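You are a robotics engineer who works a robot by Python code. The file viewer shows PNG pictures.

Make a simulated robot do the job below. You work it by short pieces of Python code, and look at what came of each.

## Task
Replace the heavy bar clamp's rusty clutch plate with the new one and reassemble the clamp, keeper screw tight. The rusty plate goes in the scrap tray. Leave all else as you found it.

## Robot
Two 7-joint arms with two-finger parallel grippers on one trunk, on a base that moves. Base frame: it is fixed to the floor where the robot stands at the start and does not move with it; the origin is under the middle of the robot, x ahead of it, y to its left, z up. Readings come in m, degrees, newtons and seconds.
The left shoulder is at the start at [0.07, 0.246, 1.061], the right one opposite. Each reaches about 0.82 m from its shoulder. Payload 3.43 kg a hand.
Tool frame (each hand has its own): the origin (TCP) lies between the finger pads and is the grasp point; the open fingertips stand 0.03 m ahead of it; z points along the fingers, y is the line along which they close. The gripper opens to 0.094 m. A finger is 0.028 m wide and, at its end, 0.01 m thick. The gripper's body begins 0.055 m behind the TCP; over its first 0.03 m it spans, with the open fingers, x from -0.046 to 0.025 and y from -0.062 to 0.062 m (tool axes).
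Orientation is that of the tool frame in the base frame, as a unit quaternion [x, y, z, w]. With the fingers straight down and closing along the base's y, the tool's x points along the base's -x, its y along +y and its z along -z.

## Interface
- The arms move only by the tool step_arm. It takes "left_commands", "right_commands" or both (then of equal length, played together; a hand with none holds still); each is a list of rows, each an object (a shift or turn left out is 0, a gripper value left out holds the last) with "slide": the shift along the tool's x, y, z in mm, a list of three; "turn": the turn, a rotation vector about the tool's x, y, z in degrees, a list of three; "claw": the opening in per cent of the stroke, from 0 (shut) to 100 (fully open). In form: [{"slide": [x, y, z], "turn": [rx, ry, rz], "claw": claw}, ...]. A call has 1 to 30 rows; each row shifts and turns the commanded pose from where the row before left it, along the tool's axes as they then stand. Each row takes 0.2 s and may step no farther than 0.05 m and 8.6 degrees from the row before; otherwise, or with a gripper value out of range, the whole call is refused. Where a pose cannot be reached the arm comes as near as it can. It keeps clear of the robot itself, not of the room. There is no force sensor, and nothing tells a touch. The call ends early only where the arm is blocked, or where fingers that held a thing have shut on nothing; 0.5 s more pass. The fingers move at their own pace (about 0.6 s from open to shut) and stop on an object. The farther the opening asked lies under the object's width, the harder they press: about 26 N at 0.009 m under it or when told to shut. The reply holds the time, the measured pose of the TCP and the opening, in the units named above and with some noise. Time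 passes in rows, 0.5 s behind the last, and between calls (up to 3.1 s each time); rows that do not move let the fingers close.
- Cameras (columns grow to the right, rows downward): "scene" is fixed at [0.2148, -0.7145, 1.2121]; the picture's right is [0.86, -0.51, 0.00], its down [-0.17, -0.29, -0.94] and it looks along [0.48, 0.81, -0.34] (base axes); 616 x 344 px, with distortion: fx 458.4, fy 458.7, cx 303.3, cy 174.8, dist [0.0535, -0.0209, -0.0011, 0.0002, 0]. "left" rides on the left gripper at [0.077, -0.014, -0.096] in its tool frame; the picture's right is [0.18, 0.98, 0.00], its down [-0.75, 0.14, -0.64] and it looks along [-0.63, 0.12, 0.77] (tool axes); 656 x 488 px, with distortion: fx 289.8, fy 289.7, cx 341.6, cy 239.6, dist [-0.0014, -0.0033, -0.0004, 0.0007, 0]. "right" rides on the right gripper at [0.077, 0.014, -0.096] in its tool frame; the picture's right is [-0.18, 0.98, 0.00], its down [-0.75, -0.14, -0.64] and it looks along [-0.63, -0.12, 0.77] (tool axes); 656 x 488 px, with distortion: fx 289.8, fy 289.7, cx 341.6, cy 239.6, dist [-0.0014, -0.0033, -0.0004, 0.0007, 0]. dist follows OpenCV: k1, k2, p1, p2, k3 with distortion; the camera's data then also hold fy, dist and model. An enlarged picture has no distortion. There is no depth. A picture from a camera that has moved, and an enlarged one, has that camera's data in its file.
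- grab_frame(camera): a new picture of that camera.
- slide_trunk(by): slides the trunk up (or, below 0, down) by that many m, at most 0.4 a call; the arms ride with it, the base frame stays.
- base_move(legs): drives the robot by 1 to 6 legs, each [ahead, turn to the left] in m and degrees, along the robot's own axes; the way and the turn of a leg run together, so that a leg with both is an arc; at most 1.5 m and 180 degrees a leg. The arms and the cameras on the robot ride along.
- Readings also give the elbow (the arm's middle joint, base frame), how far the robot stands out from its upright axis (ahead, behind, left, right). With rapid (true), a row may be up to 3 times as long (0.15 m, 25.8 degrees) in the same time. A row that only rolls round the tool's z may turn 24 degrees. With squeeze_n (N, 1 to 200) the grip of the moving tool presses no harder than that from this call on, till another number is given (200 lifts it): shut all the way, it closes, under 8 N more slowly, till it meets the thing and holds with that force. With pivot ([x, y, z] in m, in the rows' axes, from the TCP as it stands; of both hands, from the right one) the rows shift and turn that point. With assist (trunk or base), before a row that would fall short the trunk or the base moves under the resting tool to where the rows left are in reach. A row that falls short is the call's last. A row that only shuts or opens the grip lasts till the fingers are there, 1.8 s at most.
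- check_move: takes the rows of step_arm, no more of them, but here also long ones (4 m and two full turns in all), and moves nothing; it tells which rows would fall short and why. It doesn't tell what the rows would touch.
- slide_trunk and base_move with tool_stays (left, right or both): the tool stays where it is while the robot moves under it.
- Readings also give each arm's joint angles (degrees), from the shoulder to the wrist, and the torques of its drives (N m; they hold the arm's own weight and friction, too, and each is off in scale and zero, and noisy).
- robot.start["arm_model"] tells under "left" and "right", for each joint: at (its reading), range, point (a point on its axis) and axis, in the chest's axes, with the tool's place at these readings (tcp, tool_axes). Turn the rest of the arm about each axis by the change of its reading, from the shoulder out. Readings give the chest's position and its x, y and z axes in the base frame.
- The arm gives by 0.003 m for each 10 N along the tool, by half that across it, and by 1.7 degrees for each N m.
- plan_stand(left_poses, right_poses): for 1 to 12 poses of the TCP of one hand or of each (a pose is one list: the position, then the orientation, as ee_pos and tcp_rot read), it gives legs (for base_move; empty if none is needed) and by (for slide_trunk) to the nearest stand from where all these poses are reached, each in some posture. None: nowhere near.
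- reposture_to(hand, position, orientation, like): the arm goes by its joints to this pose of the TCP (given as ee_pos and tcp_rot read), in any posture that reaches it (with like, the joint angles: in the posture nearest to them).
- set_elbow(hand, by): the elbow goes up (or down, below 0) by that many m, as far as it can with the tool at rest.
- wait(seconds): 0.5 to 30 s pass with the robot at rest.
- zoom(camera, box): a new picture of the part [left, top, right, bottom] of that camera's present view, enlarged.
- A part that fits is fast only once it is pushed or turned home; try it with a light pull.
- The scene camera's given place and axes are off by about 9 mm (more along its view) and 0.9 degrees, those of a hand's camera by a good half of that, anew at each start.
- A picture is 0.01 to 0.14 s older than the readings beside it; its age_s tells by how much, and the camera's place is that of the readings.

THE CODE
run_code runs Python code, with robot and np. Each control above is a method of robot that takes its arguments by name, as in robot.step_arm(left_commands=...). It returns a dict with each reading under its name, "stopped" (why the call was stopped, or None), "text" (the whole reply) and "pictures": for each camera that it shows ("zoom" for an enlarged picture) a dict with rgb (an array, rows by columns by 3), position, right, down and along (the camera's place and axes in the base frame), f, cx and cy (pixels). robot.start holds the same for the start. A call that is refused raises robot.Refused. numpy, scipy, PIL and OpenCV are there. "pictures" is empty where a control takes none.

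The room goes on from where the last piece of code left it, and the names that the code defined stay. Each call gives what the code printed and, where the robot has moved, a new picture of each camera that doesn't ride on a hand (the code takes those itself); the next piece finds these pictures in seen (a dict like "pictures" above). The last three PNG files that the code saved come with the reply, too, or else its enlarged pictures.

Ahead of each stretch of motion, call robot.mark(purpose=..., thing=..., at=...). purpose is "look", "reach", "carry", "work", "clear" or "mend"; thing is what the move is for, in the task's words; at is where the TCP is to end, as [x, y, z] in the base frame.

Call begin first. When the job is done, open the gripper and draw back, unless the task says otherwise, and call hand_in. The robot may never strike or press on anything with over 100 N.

Request:
begin()

```text
The code runs in /workdir/runs/start0.
t: 0.0
left_ee_pos: [0.5485, 0.1032, 1.0745]
left_tcp_rot: [0.0, 1.0, 0.0, 0.001]
left_opening: 0.094
left_joint angles: [145.3, 7.3, 35.7, 72.7, 5.1, -98.3, 61.3]
left_joint torques: [16.47, 2.34, 3.6, -7.08, 0.02, -0.03, 0.01]
left_elbow: [0.2529, 0.2661, 1.2877]
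right_ee_pos: [0.3644, -0.2776, 1.1309]
right_tcp_rot: [0.0, 1.0, -0.001, 0.001]
right_opening: 0.0938
right_joint angles: [169.6, 59.7, 46.0, 113.5, -0.1, -131.3, 92.1]
right_joint torques: [8.47, -7.3, 6.33, -4.65, 0.04, 0.05, 0.02]
right_elbow: [0.1174, -0.4842, 1.2199]
trunk travel left (down, up): [-0.641, 0.199]
robot x, y, heading: [0.0021, 0.0017, -0.0]
stands out: [0.606, 0.272, 0.34, 0.564]
chest position: [-0.0005, -0.0001, 1.061]
chest axes: [[1.0, 0.0, -0.0001], [0.0, 1.0, 0.0001], [0.0001, -0.0001, 1.0]]
at 0 s; pictures: scene
```

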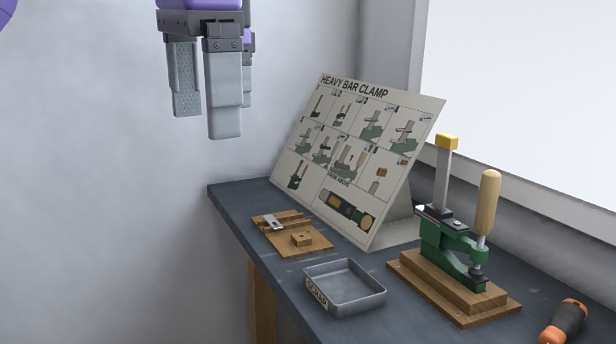

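```python
from PIL import Image
import json
def save(p,name,scale=1):
    im=Image.fromarray(p['rgb'])
    if scale!=1: im=im.resize((int(im.width*scale),int(im.height*scale)),Image.LANCZOS)
    im.save(name)
print(robot.start.keys())
print(robot.start['arm_model'])
r=robot.zoom(camera='scene',box=[265,65,455,255]); print(r['text']); print({k:v for k,v in r['pictures']['zoom'].items() if k!='rgb'}, r['pictures']['zoom']['rgb'].shape)
save(r['pictures']['zoom'],'a.png')
r=robot.grab_frame(camera='left'); save(r['pictures']['left'],'b.png')
r=robot.grab_frame(camera='right'); save(r['pictures']['right'],'c.png')
```

```text
dict_keys(['stopped', 'text', 't', 'left_ee_pos', 'left_tcp_rot', 'left_opening', 'left_joint angles', 'left_joint torques', 'left_elbow', 'right_ee_pos', 'right_tcp_rot', 'right_opening', 'right_joint angles', 'right_joint torques', 'right_elbow', 'trunk travel left (down, up)', 'robot x, y, heading', 'stands out', 'chest position', 'chest axes', 'pictures', 'arm_model'])
{'left': {'at': [145.27, 7.32, 35.66, 72.69, 5.07, -98.27, 61.31], 'range': [[-66.0, 170.0], [-23.0, 147.0], [-147.0, 147.0], [2.0, 144.0], [-164.0, 164.0], [-164.0, 164.0], [-172.0, 172.0]], 'point': [[0.0699, 0.1772, 0.0001], [0.0699, 0.2464, 0.0], [0.1189, 0.2575, 0.0709], [0.2545, 0.2662, 0.2242], [0.3548, 0.2199, 0.2357], [0.5472, 0.1029, 0.2037], [0.5473, 0.1029, 0.1487]], 'axis': [[0.0, -1.0, 0.0001], [-0.8219, 0.0001, 0.5696], [-0.565, -0.1275, -0.8152], [0.4202, 0.8058, -0.4173], [-0.8461, 0.5141, 0.1409], [-0.7605, -0.4154, 0.4991], [-0.0016, 0.0003, 1.0]], 'slides': [False, False, False, False, False, False, False], 'tcp': [0.5475, 0.1029, 0.0137], 'tool_axes': [[-1.0, 0.0002, -0.0016], [0.0002, 1.0, -0.0003], [0.0016, -0.0003, -1.0]]}, 'right': {'at': [169.6, 59.69, 45.97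, 113.52, -0.13, -131.32, 92.14], 'range': [[-66.0, 170.0], [-23.0, 147.0], [-147.0, 147.0], [2.0, 144.0], [-164.0, 164.0], [-164.0, 164.0], [-172.0, 172.0]], 'point': [[0.0699, -0.177, 0.0001], [0.0699, -0.2462, 0.0001], [0.0778, -0.3211, 0.0432], [0.1198, -0.4853, 0.1583], [0.2059, -0.432, 0.2039], [0.3636, -0.278, 0.26], [0.3636, -0.2779, 0.205]], 'axis': [[0.0, -1.0, 0.0001], [0.9836, 0.0, -0.1804], [0.0911, -0.8632, 0.4965], [-0.599, 0.3509, 0.7198], [0.6931, 0.6773, 0.2466], [0.8662, 0.0336, -0.4987], [0.0017, 0.0006, -1.0]], 'slides': [False, False, False, False, False, False, False], 'tcp': [0.3639, -0.2778, 0.07], 'tool_axes': [[-1.0, -0.0011, -0.0017], [-0.0011, 1.0, 0.0006], [0.0017, 0.0006, -1.0]]}}
1.83 times; it has an f, cx and cy of its own
{'position': array([ 0.2148, -0.7145,  1.2121]), 'right': array([ 0.8585, -0.5128,  0.    ]), 'down': array([-0.1738, -0.2911, -0.9408]), 'along': array([ 0.4824,  0.8077, -0.339 ]), 'f': 839.2, 'cx': 204.9, 'cy': 199.9, 'age_s': 0.121} (346, 616, 3)
at 0 s; pictures: a.png, b.png, c.png
```

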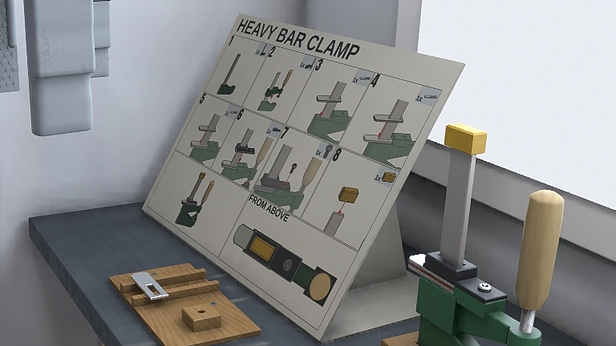

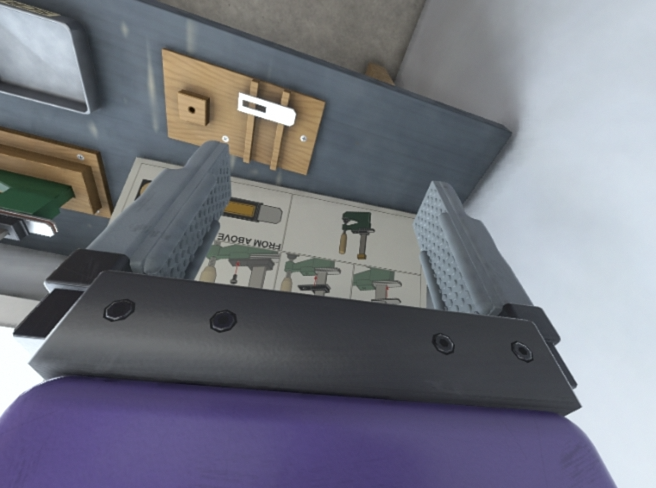

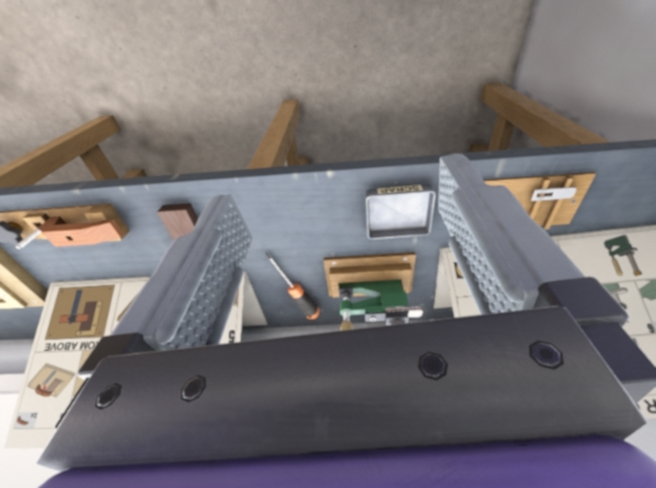

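```python
def Z(cam,box,name,scale=2):
    r=robot.zoom(camera=cam,box=box); p=r['pictures']['zoom']; save(p,name,scale); print(name,r['text'],p['f'],p['cx'],p['cy']); return p
z1=Z('scene',[300,75,402,132],'a.png')
z2=Z('scene',[350,90,452,157],'b.png')
z3=Z('scene',[285,115,387,172],'c.png')
```

```text
a.png 6.06 times; it has an f, cx and cy of its own 2776.5 19.9 603.3
b.png 5.18 times; it has an f, cx and cy of its own 2376.5 -196.0 438.0
c.png 6.05 times; it has an f, cx and cy of its own 2772.2 110.7 362.1
at 0 s; pictures: a.png, b.png, c.png
```

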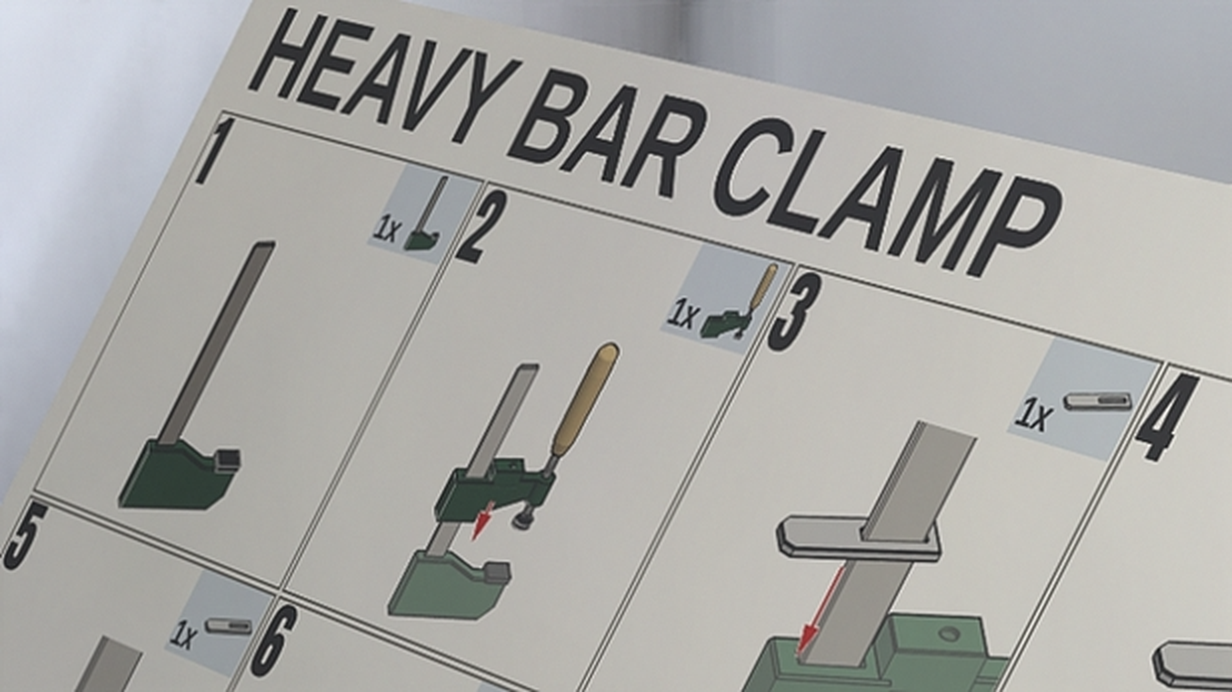

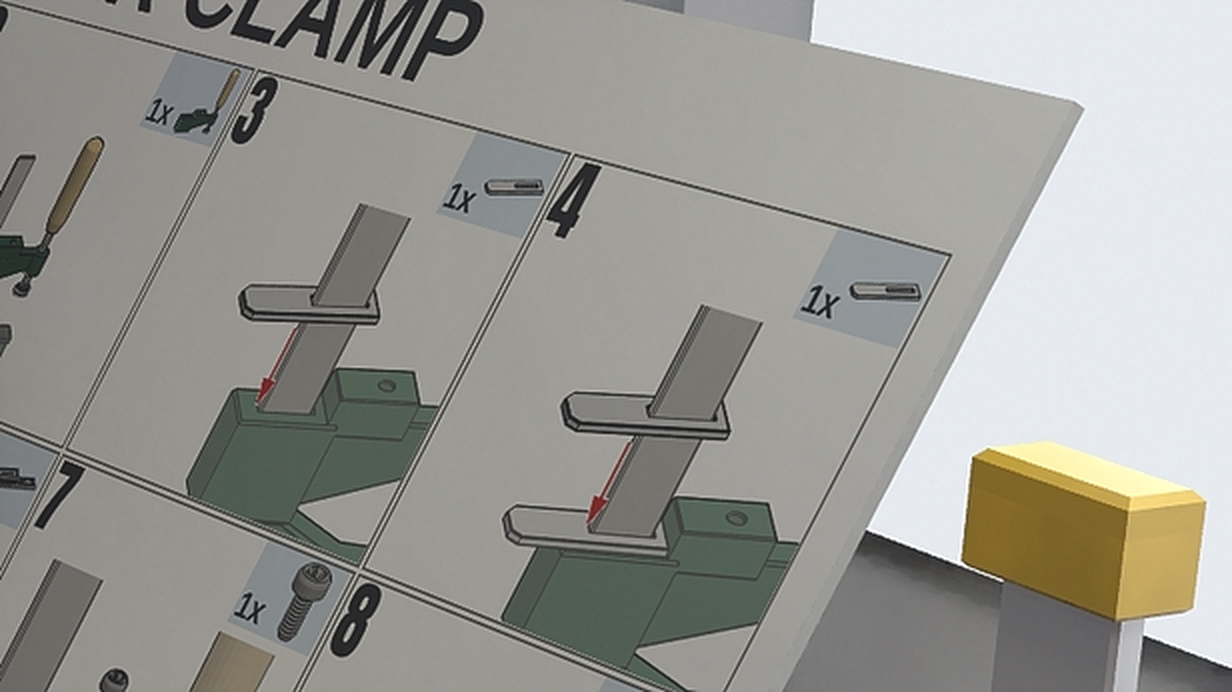

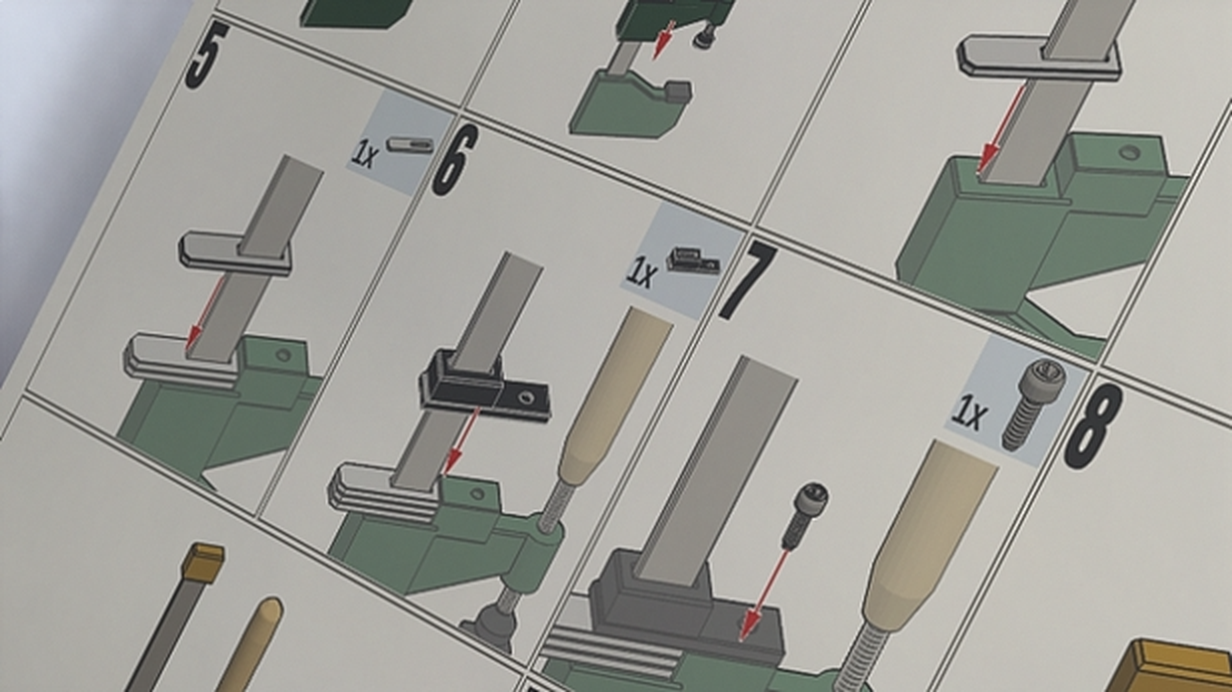

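```python
z4=Z('scene',[320,135,422,200],'a.png')
z5=Z('scene',[280,160,402,240],'b.png')
z6=Z('scene',[380,125,540,325],'c.png')
```

```text
a.png 5.34 times; it has an f, cx and cy of its own 2447.1 -52.3 212.2
b.png 4.34 times; it has an f, cx and cy of its own 1989.2 144.9 64.1
c.png 1.74 times; it has an f, cx and cy of its own 798.6 78.5 86.4
at 0 s; pictures: a.png, b.png, c.png
```

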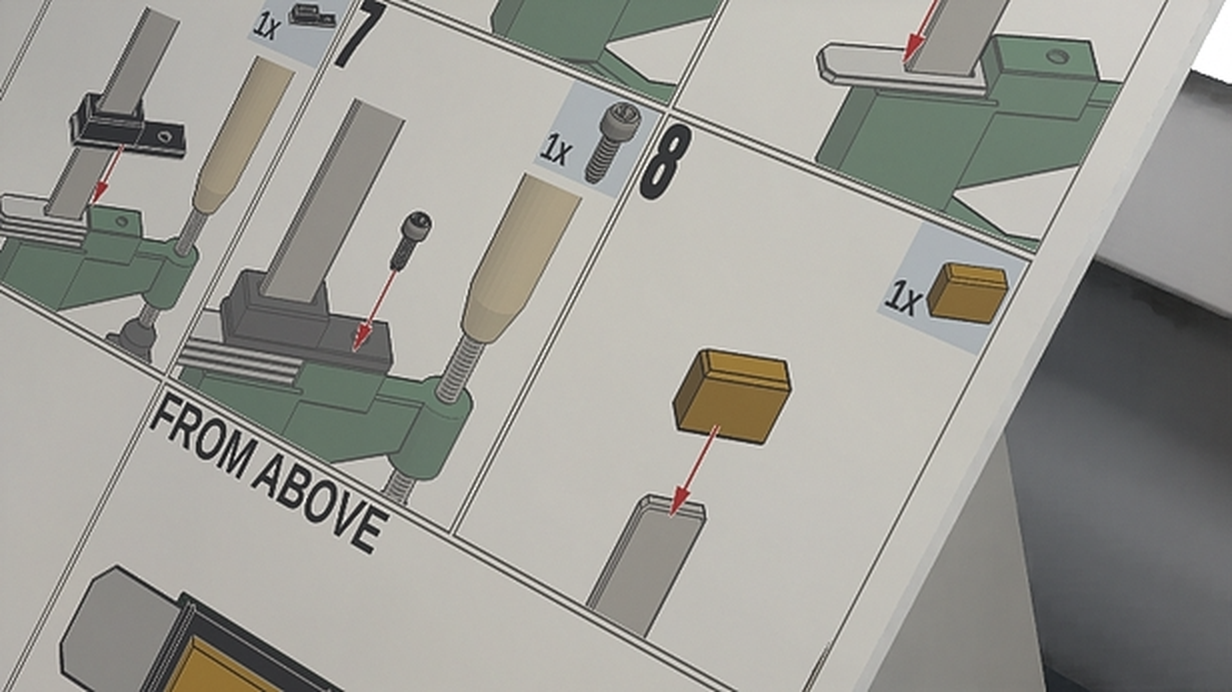

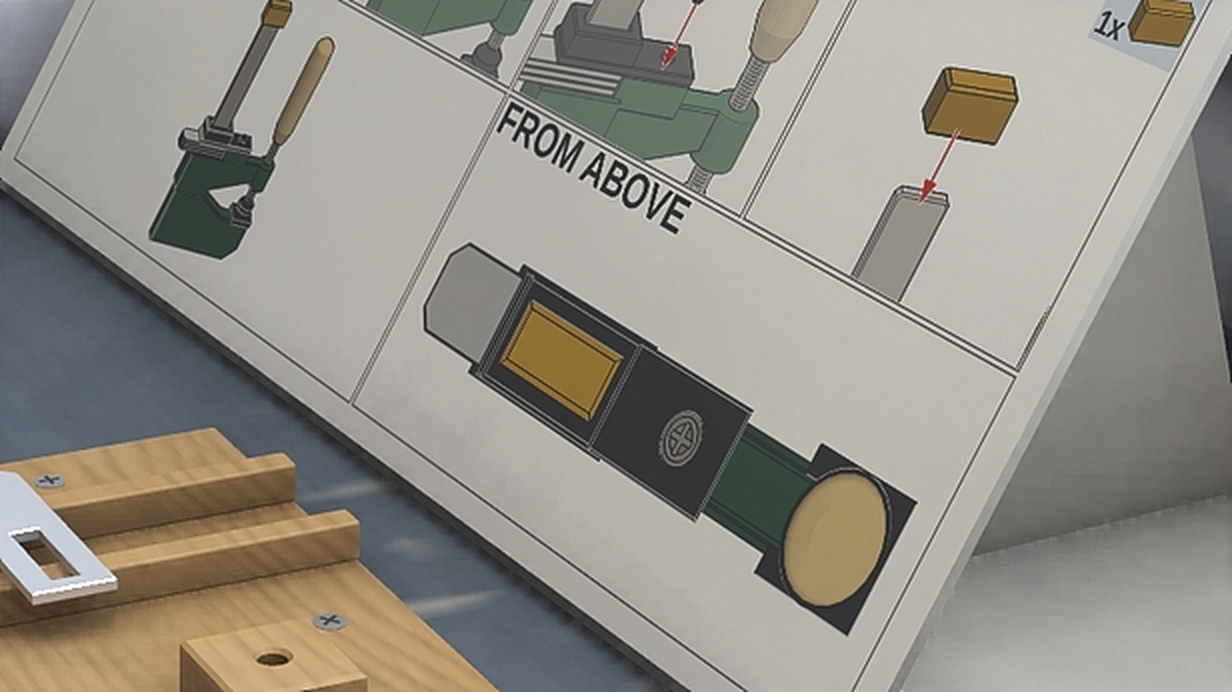

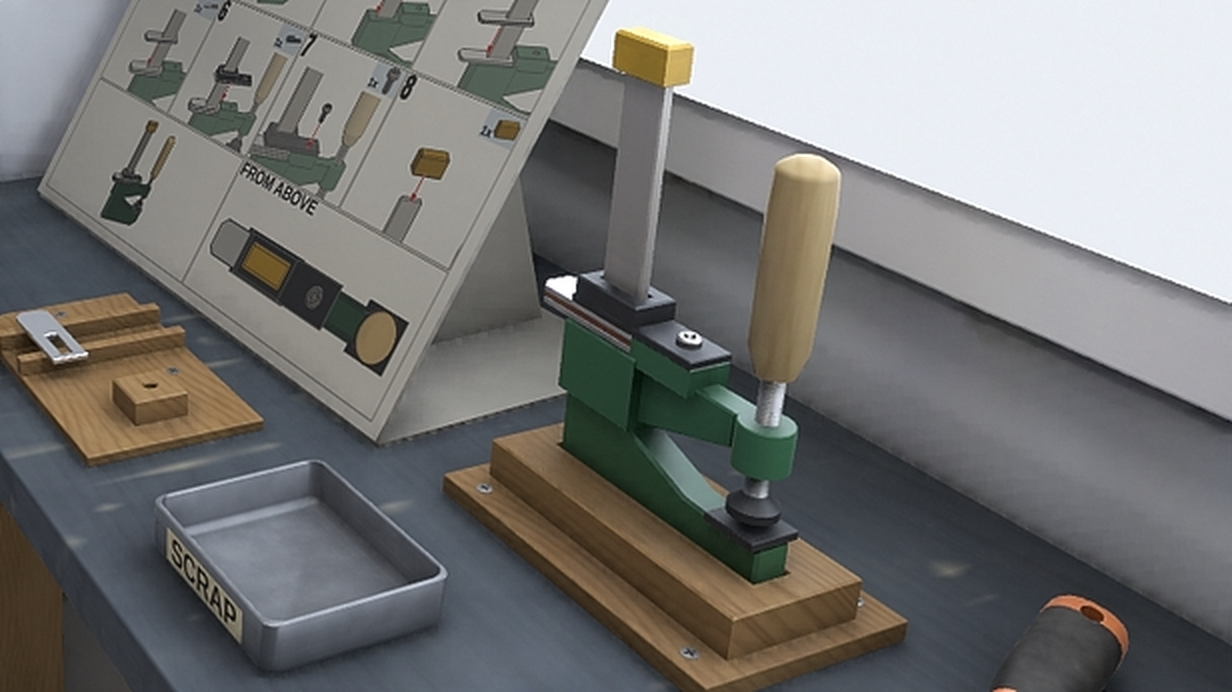

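```python
z7=Z('scene',[400,188,502,245],'a.png')
z8=Z('scene',[240,203,342,260],'b.png')
z9=Z('right',[250,180,450,330],'c.png')
```

```text
a.png 6.10 times; it has an f, cx and cy of its own 2796.6 -586.5 -80.5
b.png 6.05 times; it has an f, cx and cy of its own 2772.2 382.3 -169.3
c.png 3.25 times; it has an f, cx and cy of its own 943.0 301.0 194.0
at 0 s; pictures: a.png, b.png, c.png
```

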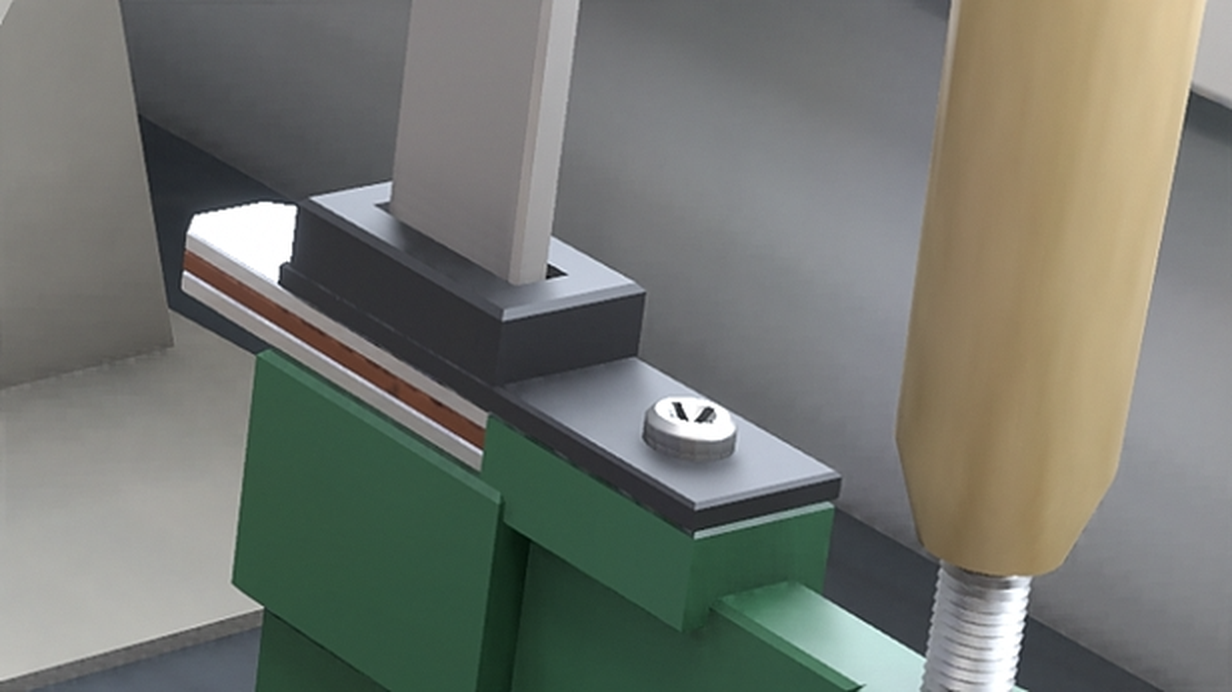

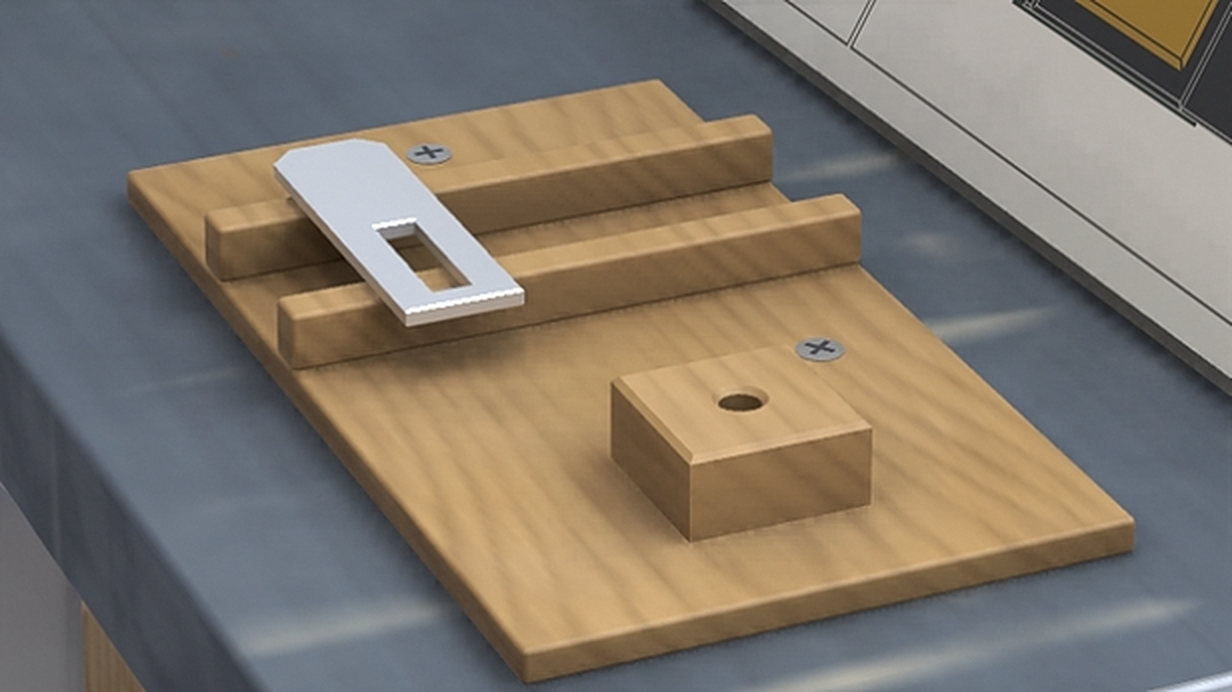

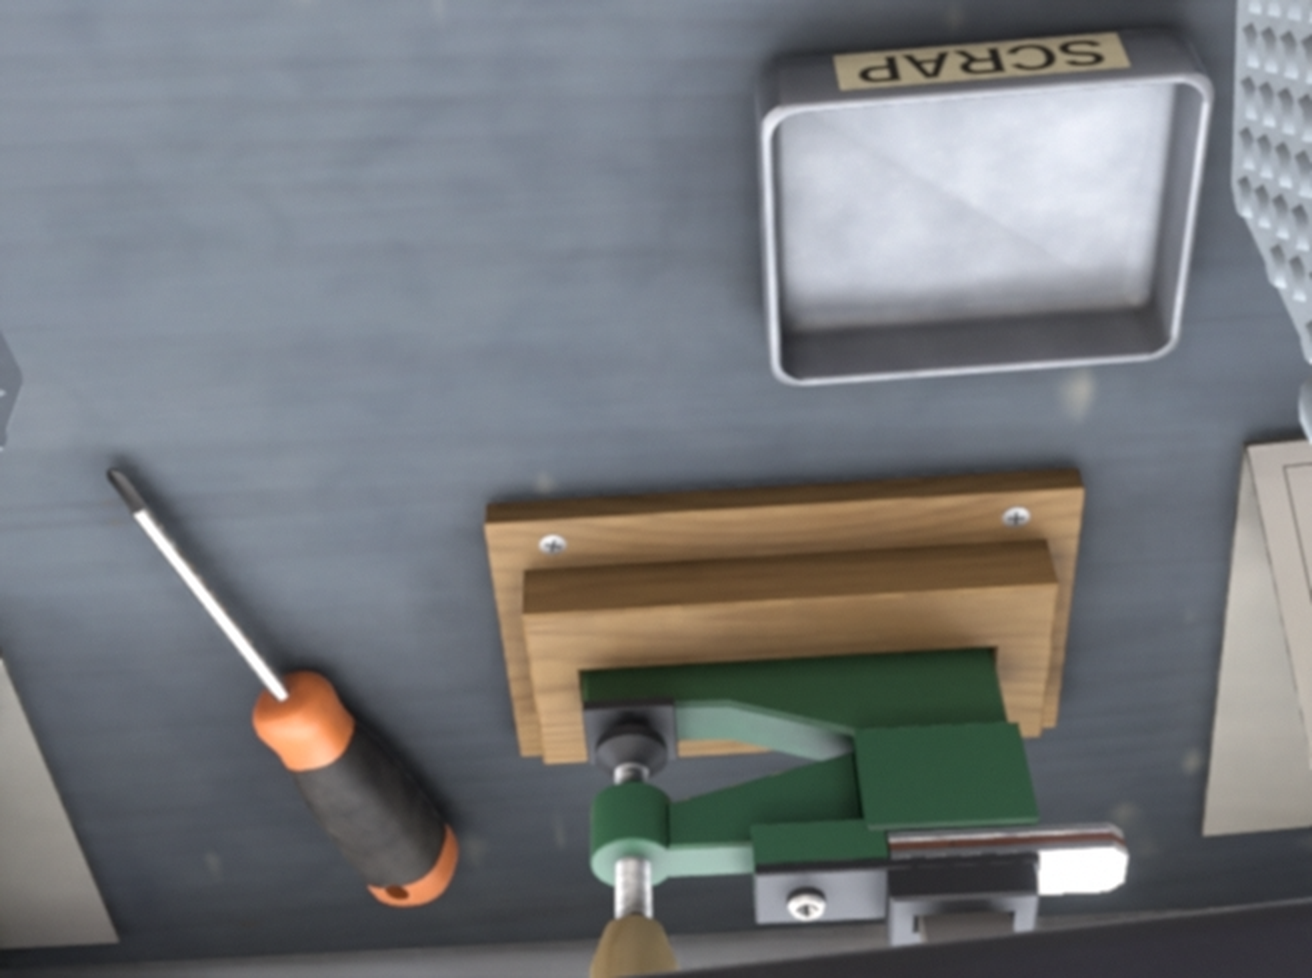

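```python
zl1=Z('left',[150,35,340,180],'a.png')
zl2=Z('left',[0,100,180,260],'b.png')
zr2=Z('right',[0,180,260,440],'c.png')
for z in (zl1,zr2): print({k:v for k,v in z.items() if k!='rgb'})
r=robot.grab_frame(camera='left'); print(r.keys(), r['text']); print({k:v for k,v in r['pictures']['left'].items() if k!='rgb'})
```

```text
a.png 3.35 times; it has an f, cx and cy of its own 970.9 653.4 688.5
b.png 3.02 times; it has an f, cx and cy of its own 874.2 1062.4 425.9
c.png 1.85 times; it has an f, cx and cy of its own 535.9 651.2 111.0
{'position': array([0.4697, 0.0874, 1.1712]), 'right': array([-1.844e-01,  9.828e-01,  8.000e-04]), 'down': array([0.752 , 0.1405, 0.644 ]), 'along': array([ 0.6329,  0.1194, -0.7651]), 'f': 970.9, 'cx': 653.4, 'cy': 688.5, 'age_s': 0.115}
{'position': array([ 0.2871, -0.2635,  1.2281]), 'right': array([1.830e-01, 9.831e-01, 4.000e-04]), 'down': array([ 0.7524, -0.1404,  0.6436]), 'along': array([ 0.6328, -0.1175, -0.7654]), 'f': 535.9, 'cx': 651.2, 'cy': 111.0, 'age_s': 0.116}
dict_keys(['stopped', 'text', 'taken', 'pictures']) taken
{'position': array([0.4697, 0.0874, 1.1712]), 'right': array([-1.844e-01,  9.828e-01,  8.000e-04]), 'down': array([0.752 , 0.1405, 0.644 ]), 'along': array([ 0.6329,  0.1194, -0.7651]), 'f': 289.8, 'cx': 341.6, 'cy': 239.6, 'fy': 289.7, 'dist': array([-0.0014, -0.0033, -0.0004,  0.0007,  0.    ]), 'model': 'radial', 'age_s': 0.115}
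at 0 s; pictures: a.png, b.png, c.png
```

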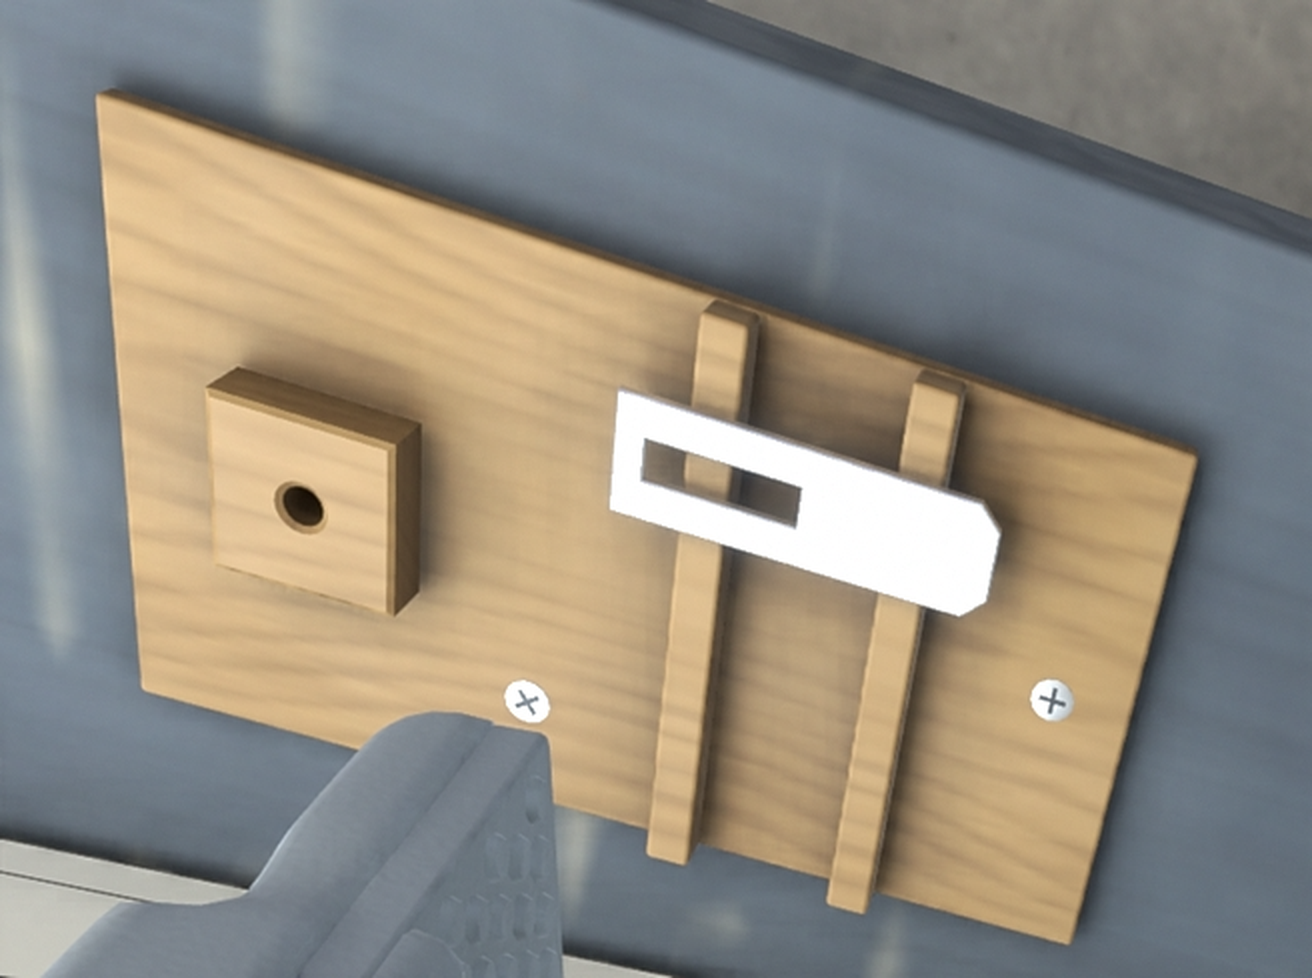

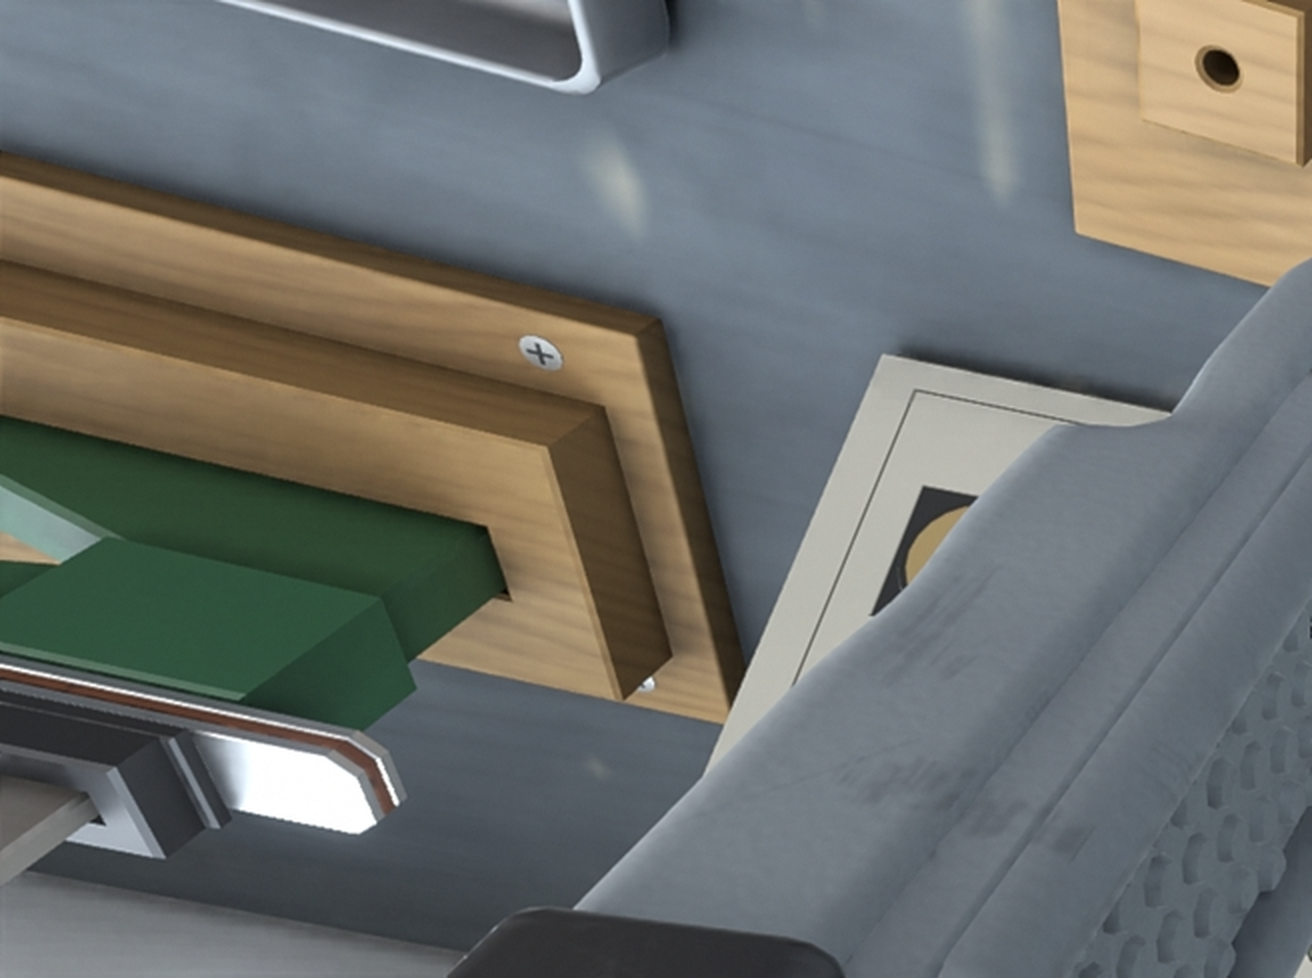

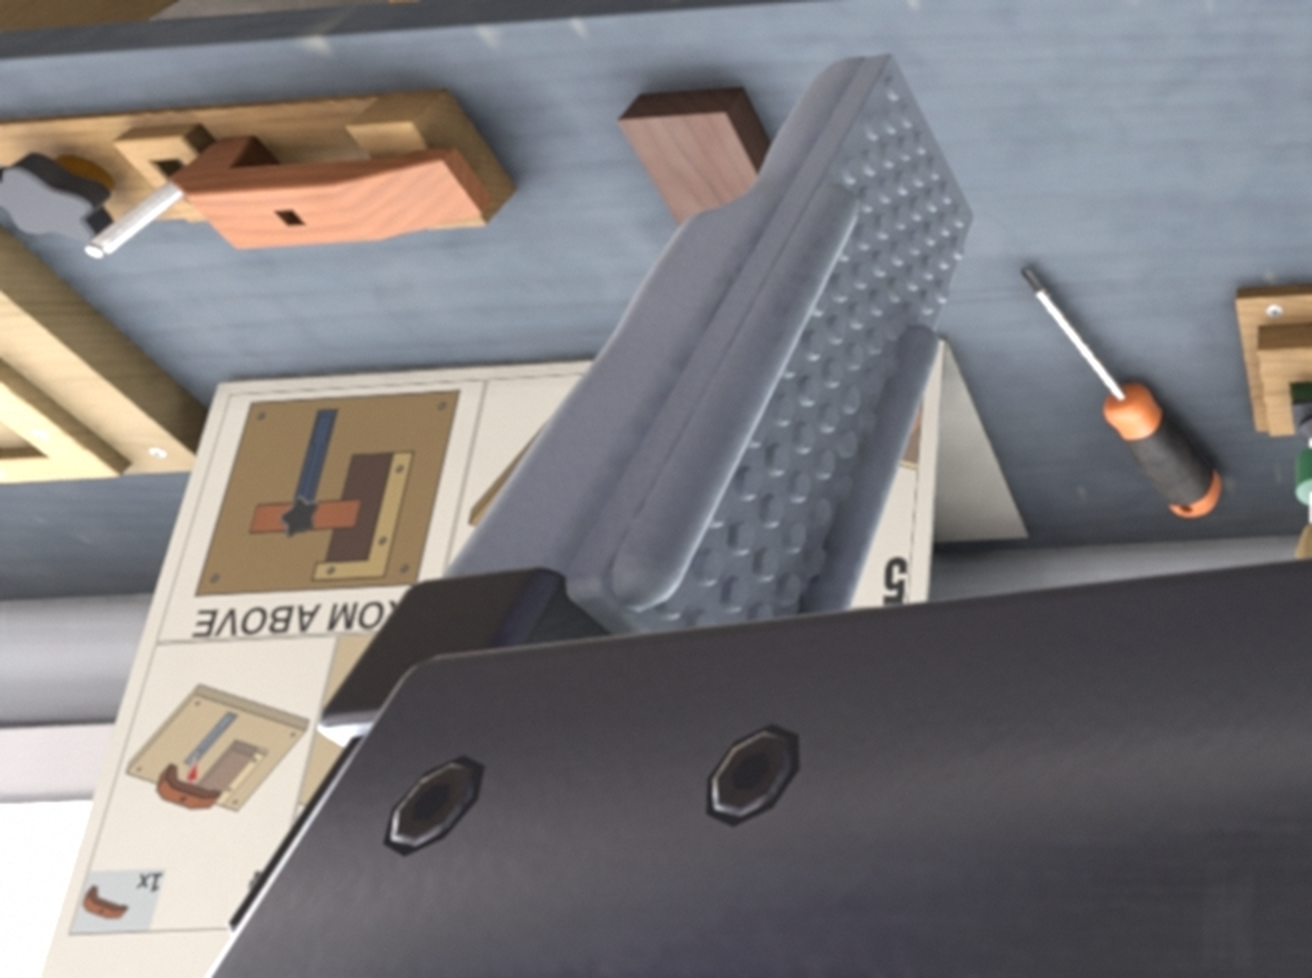

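```python
from scipy.spatial.transform import Rotation as Rot
from scipy.optimize import least_squares
import cv2
np.set_printoptions(precision=4,suppress=True,linewidth=160)
def camR(p):
    M=np.stack([p['right'],p['down'],p['along']],1); U,_,Vt=np.linalg.svd(M); return U@Vt
def ray(p,u,v,s=2):
    u=(u+.5)/s-.5; v=(v+.5)/s-.5
    d=camR(p)@np.array([(u-p['cx'])/p['f'],(v-p['cy'])/p['f'],1]); return np.array(p['position']),d/np.linalg.norm(d)
def tri(rs):
    A=np.zeros((3,3));b=np.zeros(3)
    for o,d in rs:
        M=np.eye(3)-np.outer(d,d);A+=M;b+=M@o
    x=np.linalg.solve(A,b)
    return x,[round(1e3*np.linalg.norm(np.cross(x-o,d)),1) for o,d in rs]
def onz(r,z): o,d=r; return o+d*(z-o[2])/d[2]
print('blockhole',tri([ray(z8,740,399),ray(zl1,301,507)]))
print('holder screw1',tri([ray(z8,820,348),ray(zl1,527,701)]))
print('holder screw2',tri([ray(z8,429,153),ray(zl1,1052,700)]))
print('plate c1',tri([ray(z8,406,314),ray(zl1,619,390)]))
print('plate c2',tri([ray(z8,523,291),ray(zl1,611,509)]))
print('stand screw L',tri([ray(z6,485,488),ray(zl2,540,353),ray(z9,1016,517)]))
print('stand screw R',tri([ray(z6,689,652),ray(z9,552,545)]))
print('keeper screw',tri([ray(z7,692,411),ray(z9,806,907)]))
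print('sd hole',tri([ray(z6,1092,612),ray(z9,397,892)]))
print('stand screw L, hands only',tri([ray(zl2,540,353),ray(z9,1016,517)]))
zr3=Z('right',[480,150,610,250],'a.png')
z10=Z('scene',[514,287,616,344],'b.png')
z11=Z('scene',[410,125,512,182],'c.png')
```

```text
blockhole (array([ 0.5996, -0.0632,  0.8203]), [np.float64(0.3), np.float64(0.3)])
holder screw1 (array([ 0.6331, -0.032 ,  0.8067]), [np.float64(0.4), np.float64(0.4)])
holder screw2 (array([0.6141, 0.066 , 0.8068]), [np.float64(0.9), np.float64(0.9)])
plate c1 (array([ 0.5708, -0.0092,  0.8191]), [np.float64(0.7), np.float64(0.7)])
plate c2 (array([ 0.5904, -0.0114,  0.819 ]), [np.float64(0.5), np.float64(0.5)])
stand screw L (array([ 0.694 , -0.2173,  0.8139]), [np.float64(4.6), np.float64(4.0), np.float64(7.5)])
stand screw R (array([ 0.6882, -0.354 ,  0.8077]), [np.float64(4.7), np.float64(4.7)])
keeper screw (array([ 0.7431, -0.2897,  0.9108]), [np.float64(4.2), np.float64(4.2)])
sd hole (array([ 0.8258, -0.4374,  0.8287]), [np.float64(5.2), np.float64(5.2)])
stand screw L, hands only (array([ 0.6882, -0.2131,  0.8234]), [np.float64(3.8), np.float64(3.8)])
a.png 4.87 times; it has an f, cx and cy of its own 1412.1 -664.4 437.4
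b.png 6.11 times; it has an f, cx and cy of its own 2800.6 -1260.9 -672.5
c.png 6.10 times; it has an f, cx and cy of its own 2796.6 -646.3 302.3
at 0 s; pictures: a.png, b.png, c.png
```

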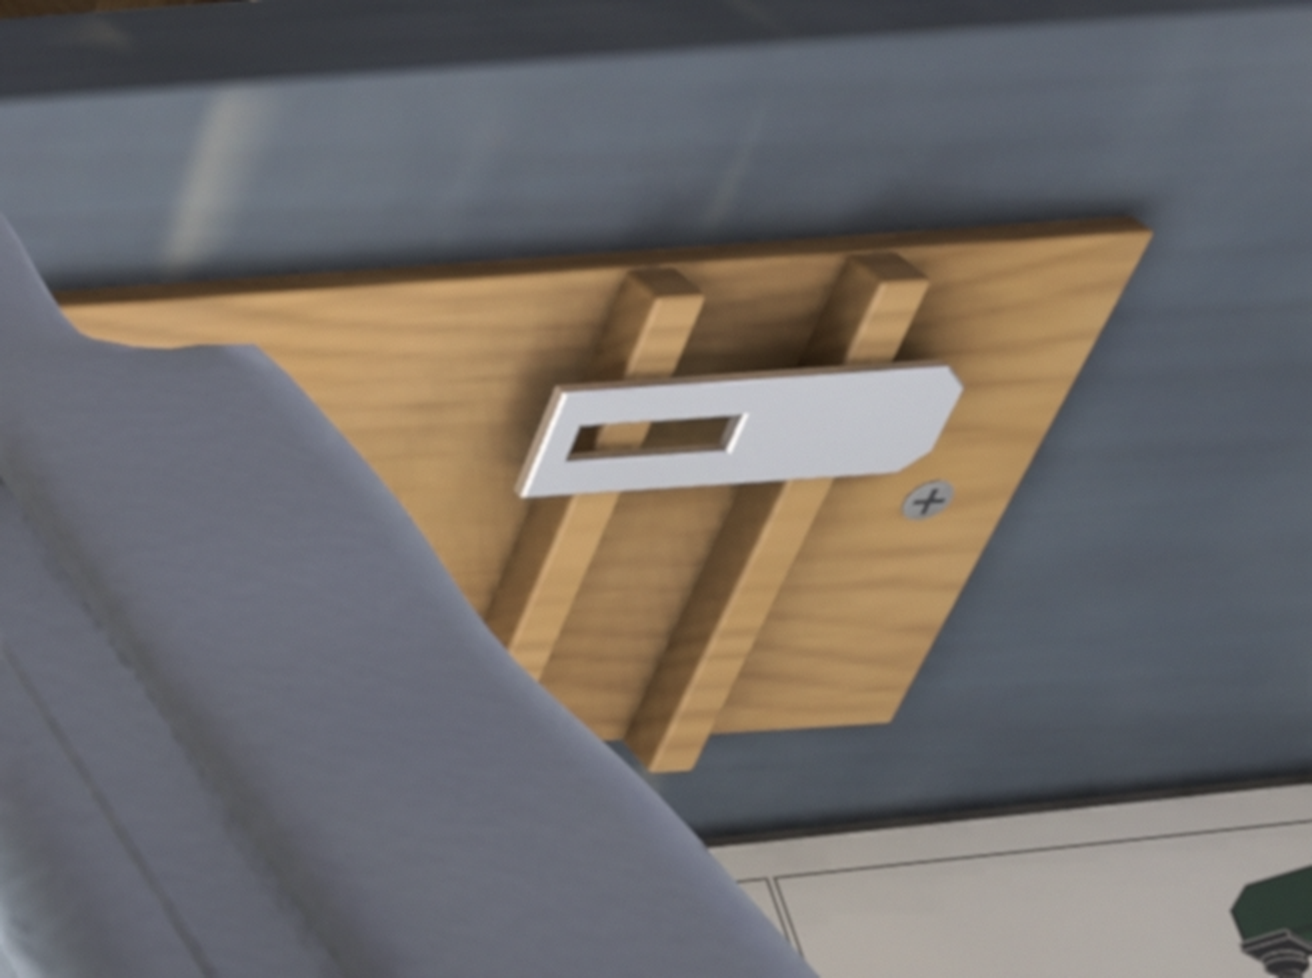

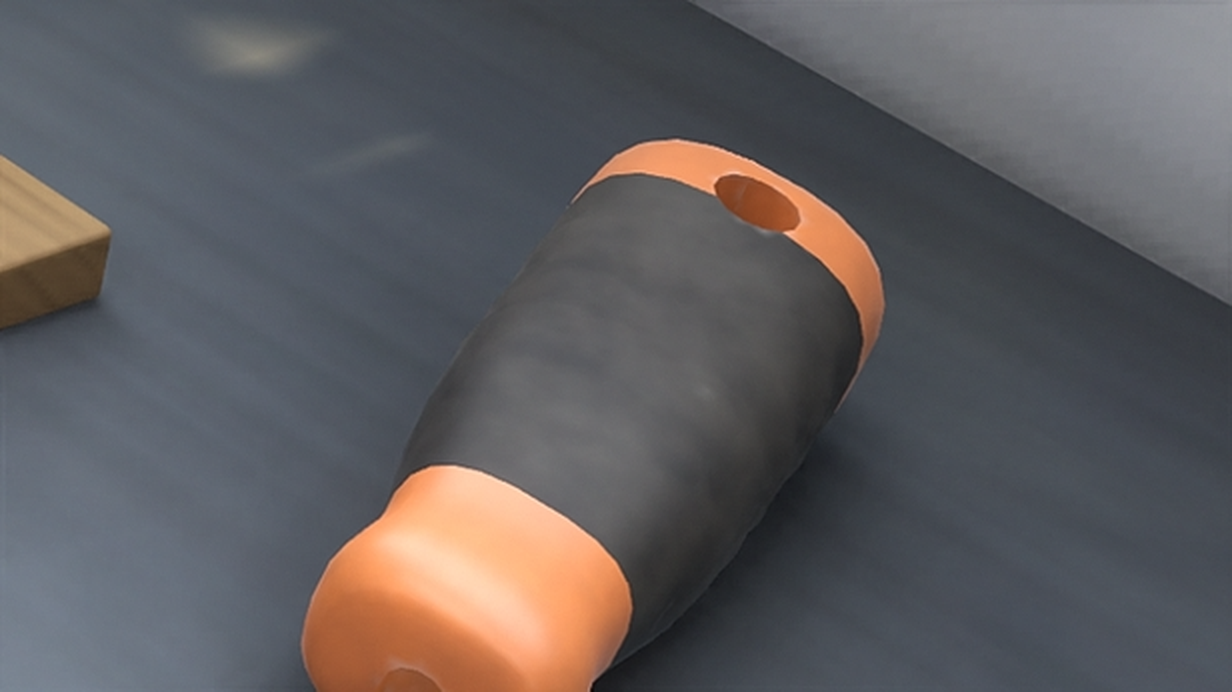

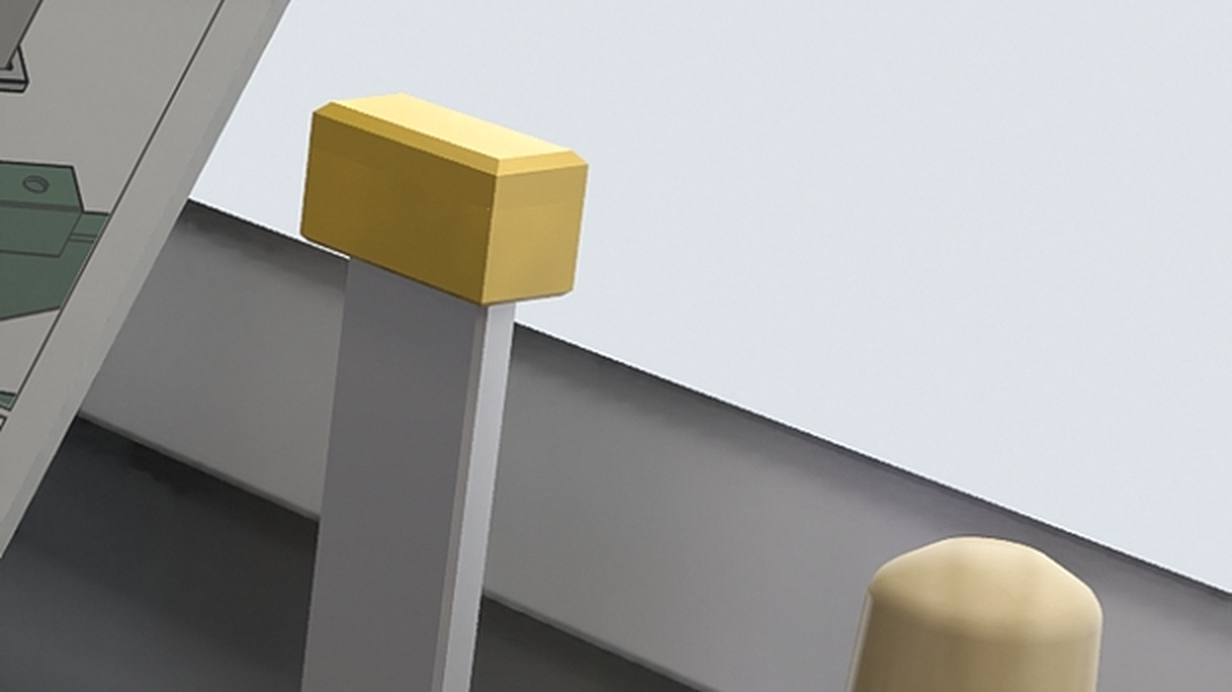

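```python
z12=Z('scene',[150,0,270,145],'a.png')
z13=Z('scene',[160,88,262,145],'b.png')
zl3=Z('left',[150,110,500,340],'c.png')
```

```text
a.png 2.41 times; it has an f, cx and cy of its own 1105.8 531.5 417.7
b.png 6.08 times; it has an f, cx and cy of its own 2785.3 866.3 525.8
c.png 1.87 times; it has an f, cx and cy of its own 542.0 359.7 271.5
at 0 s; pictures: a.png, b.png, c.png
```

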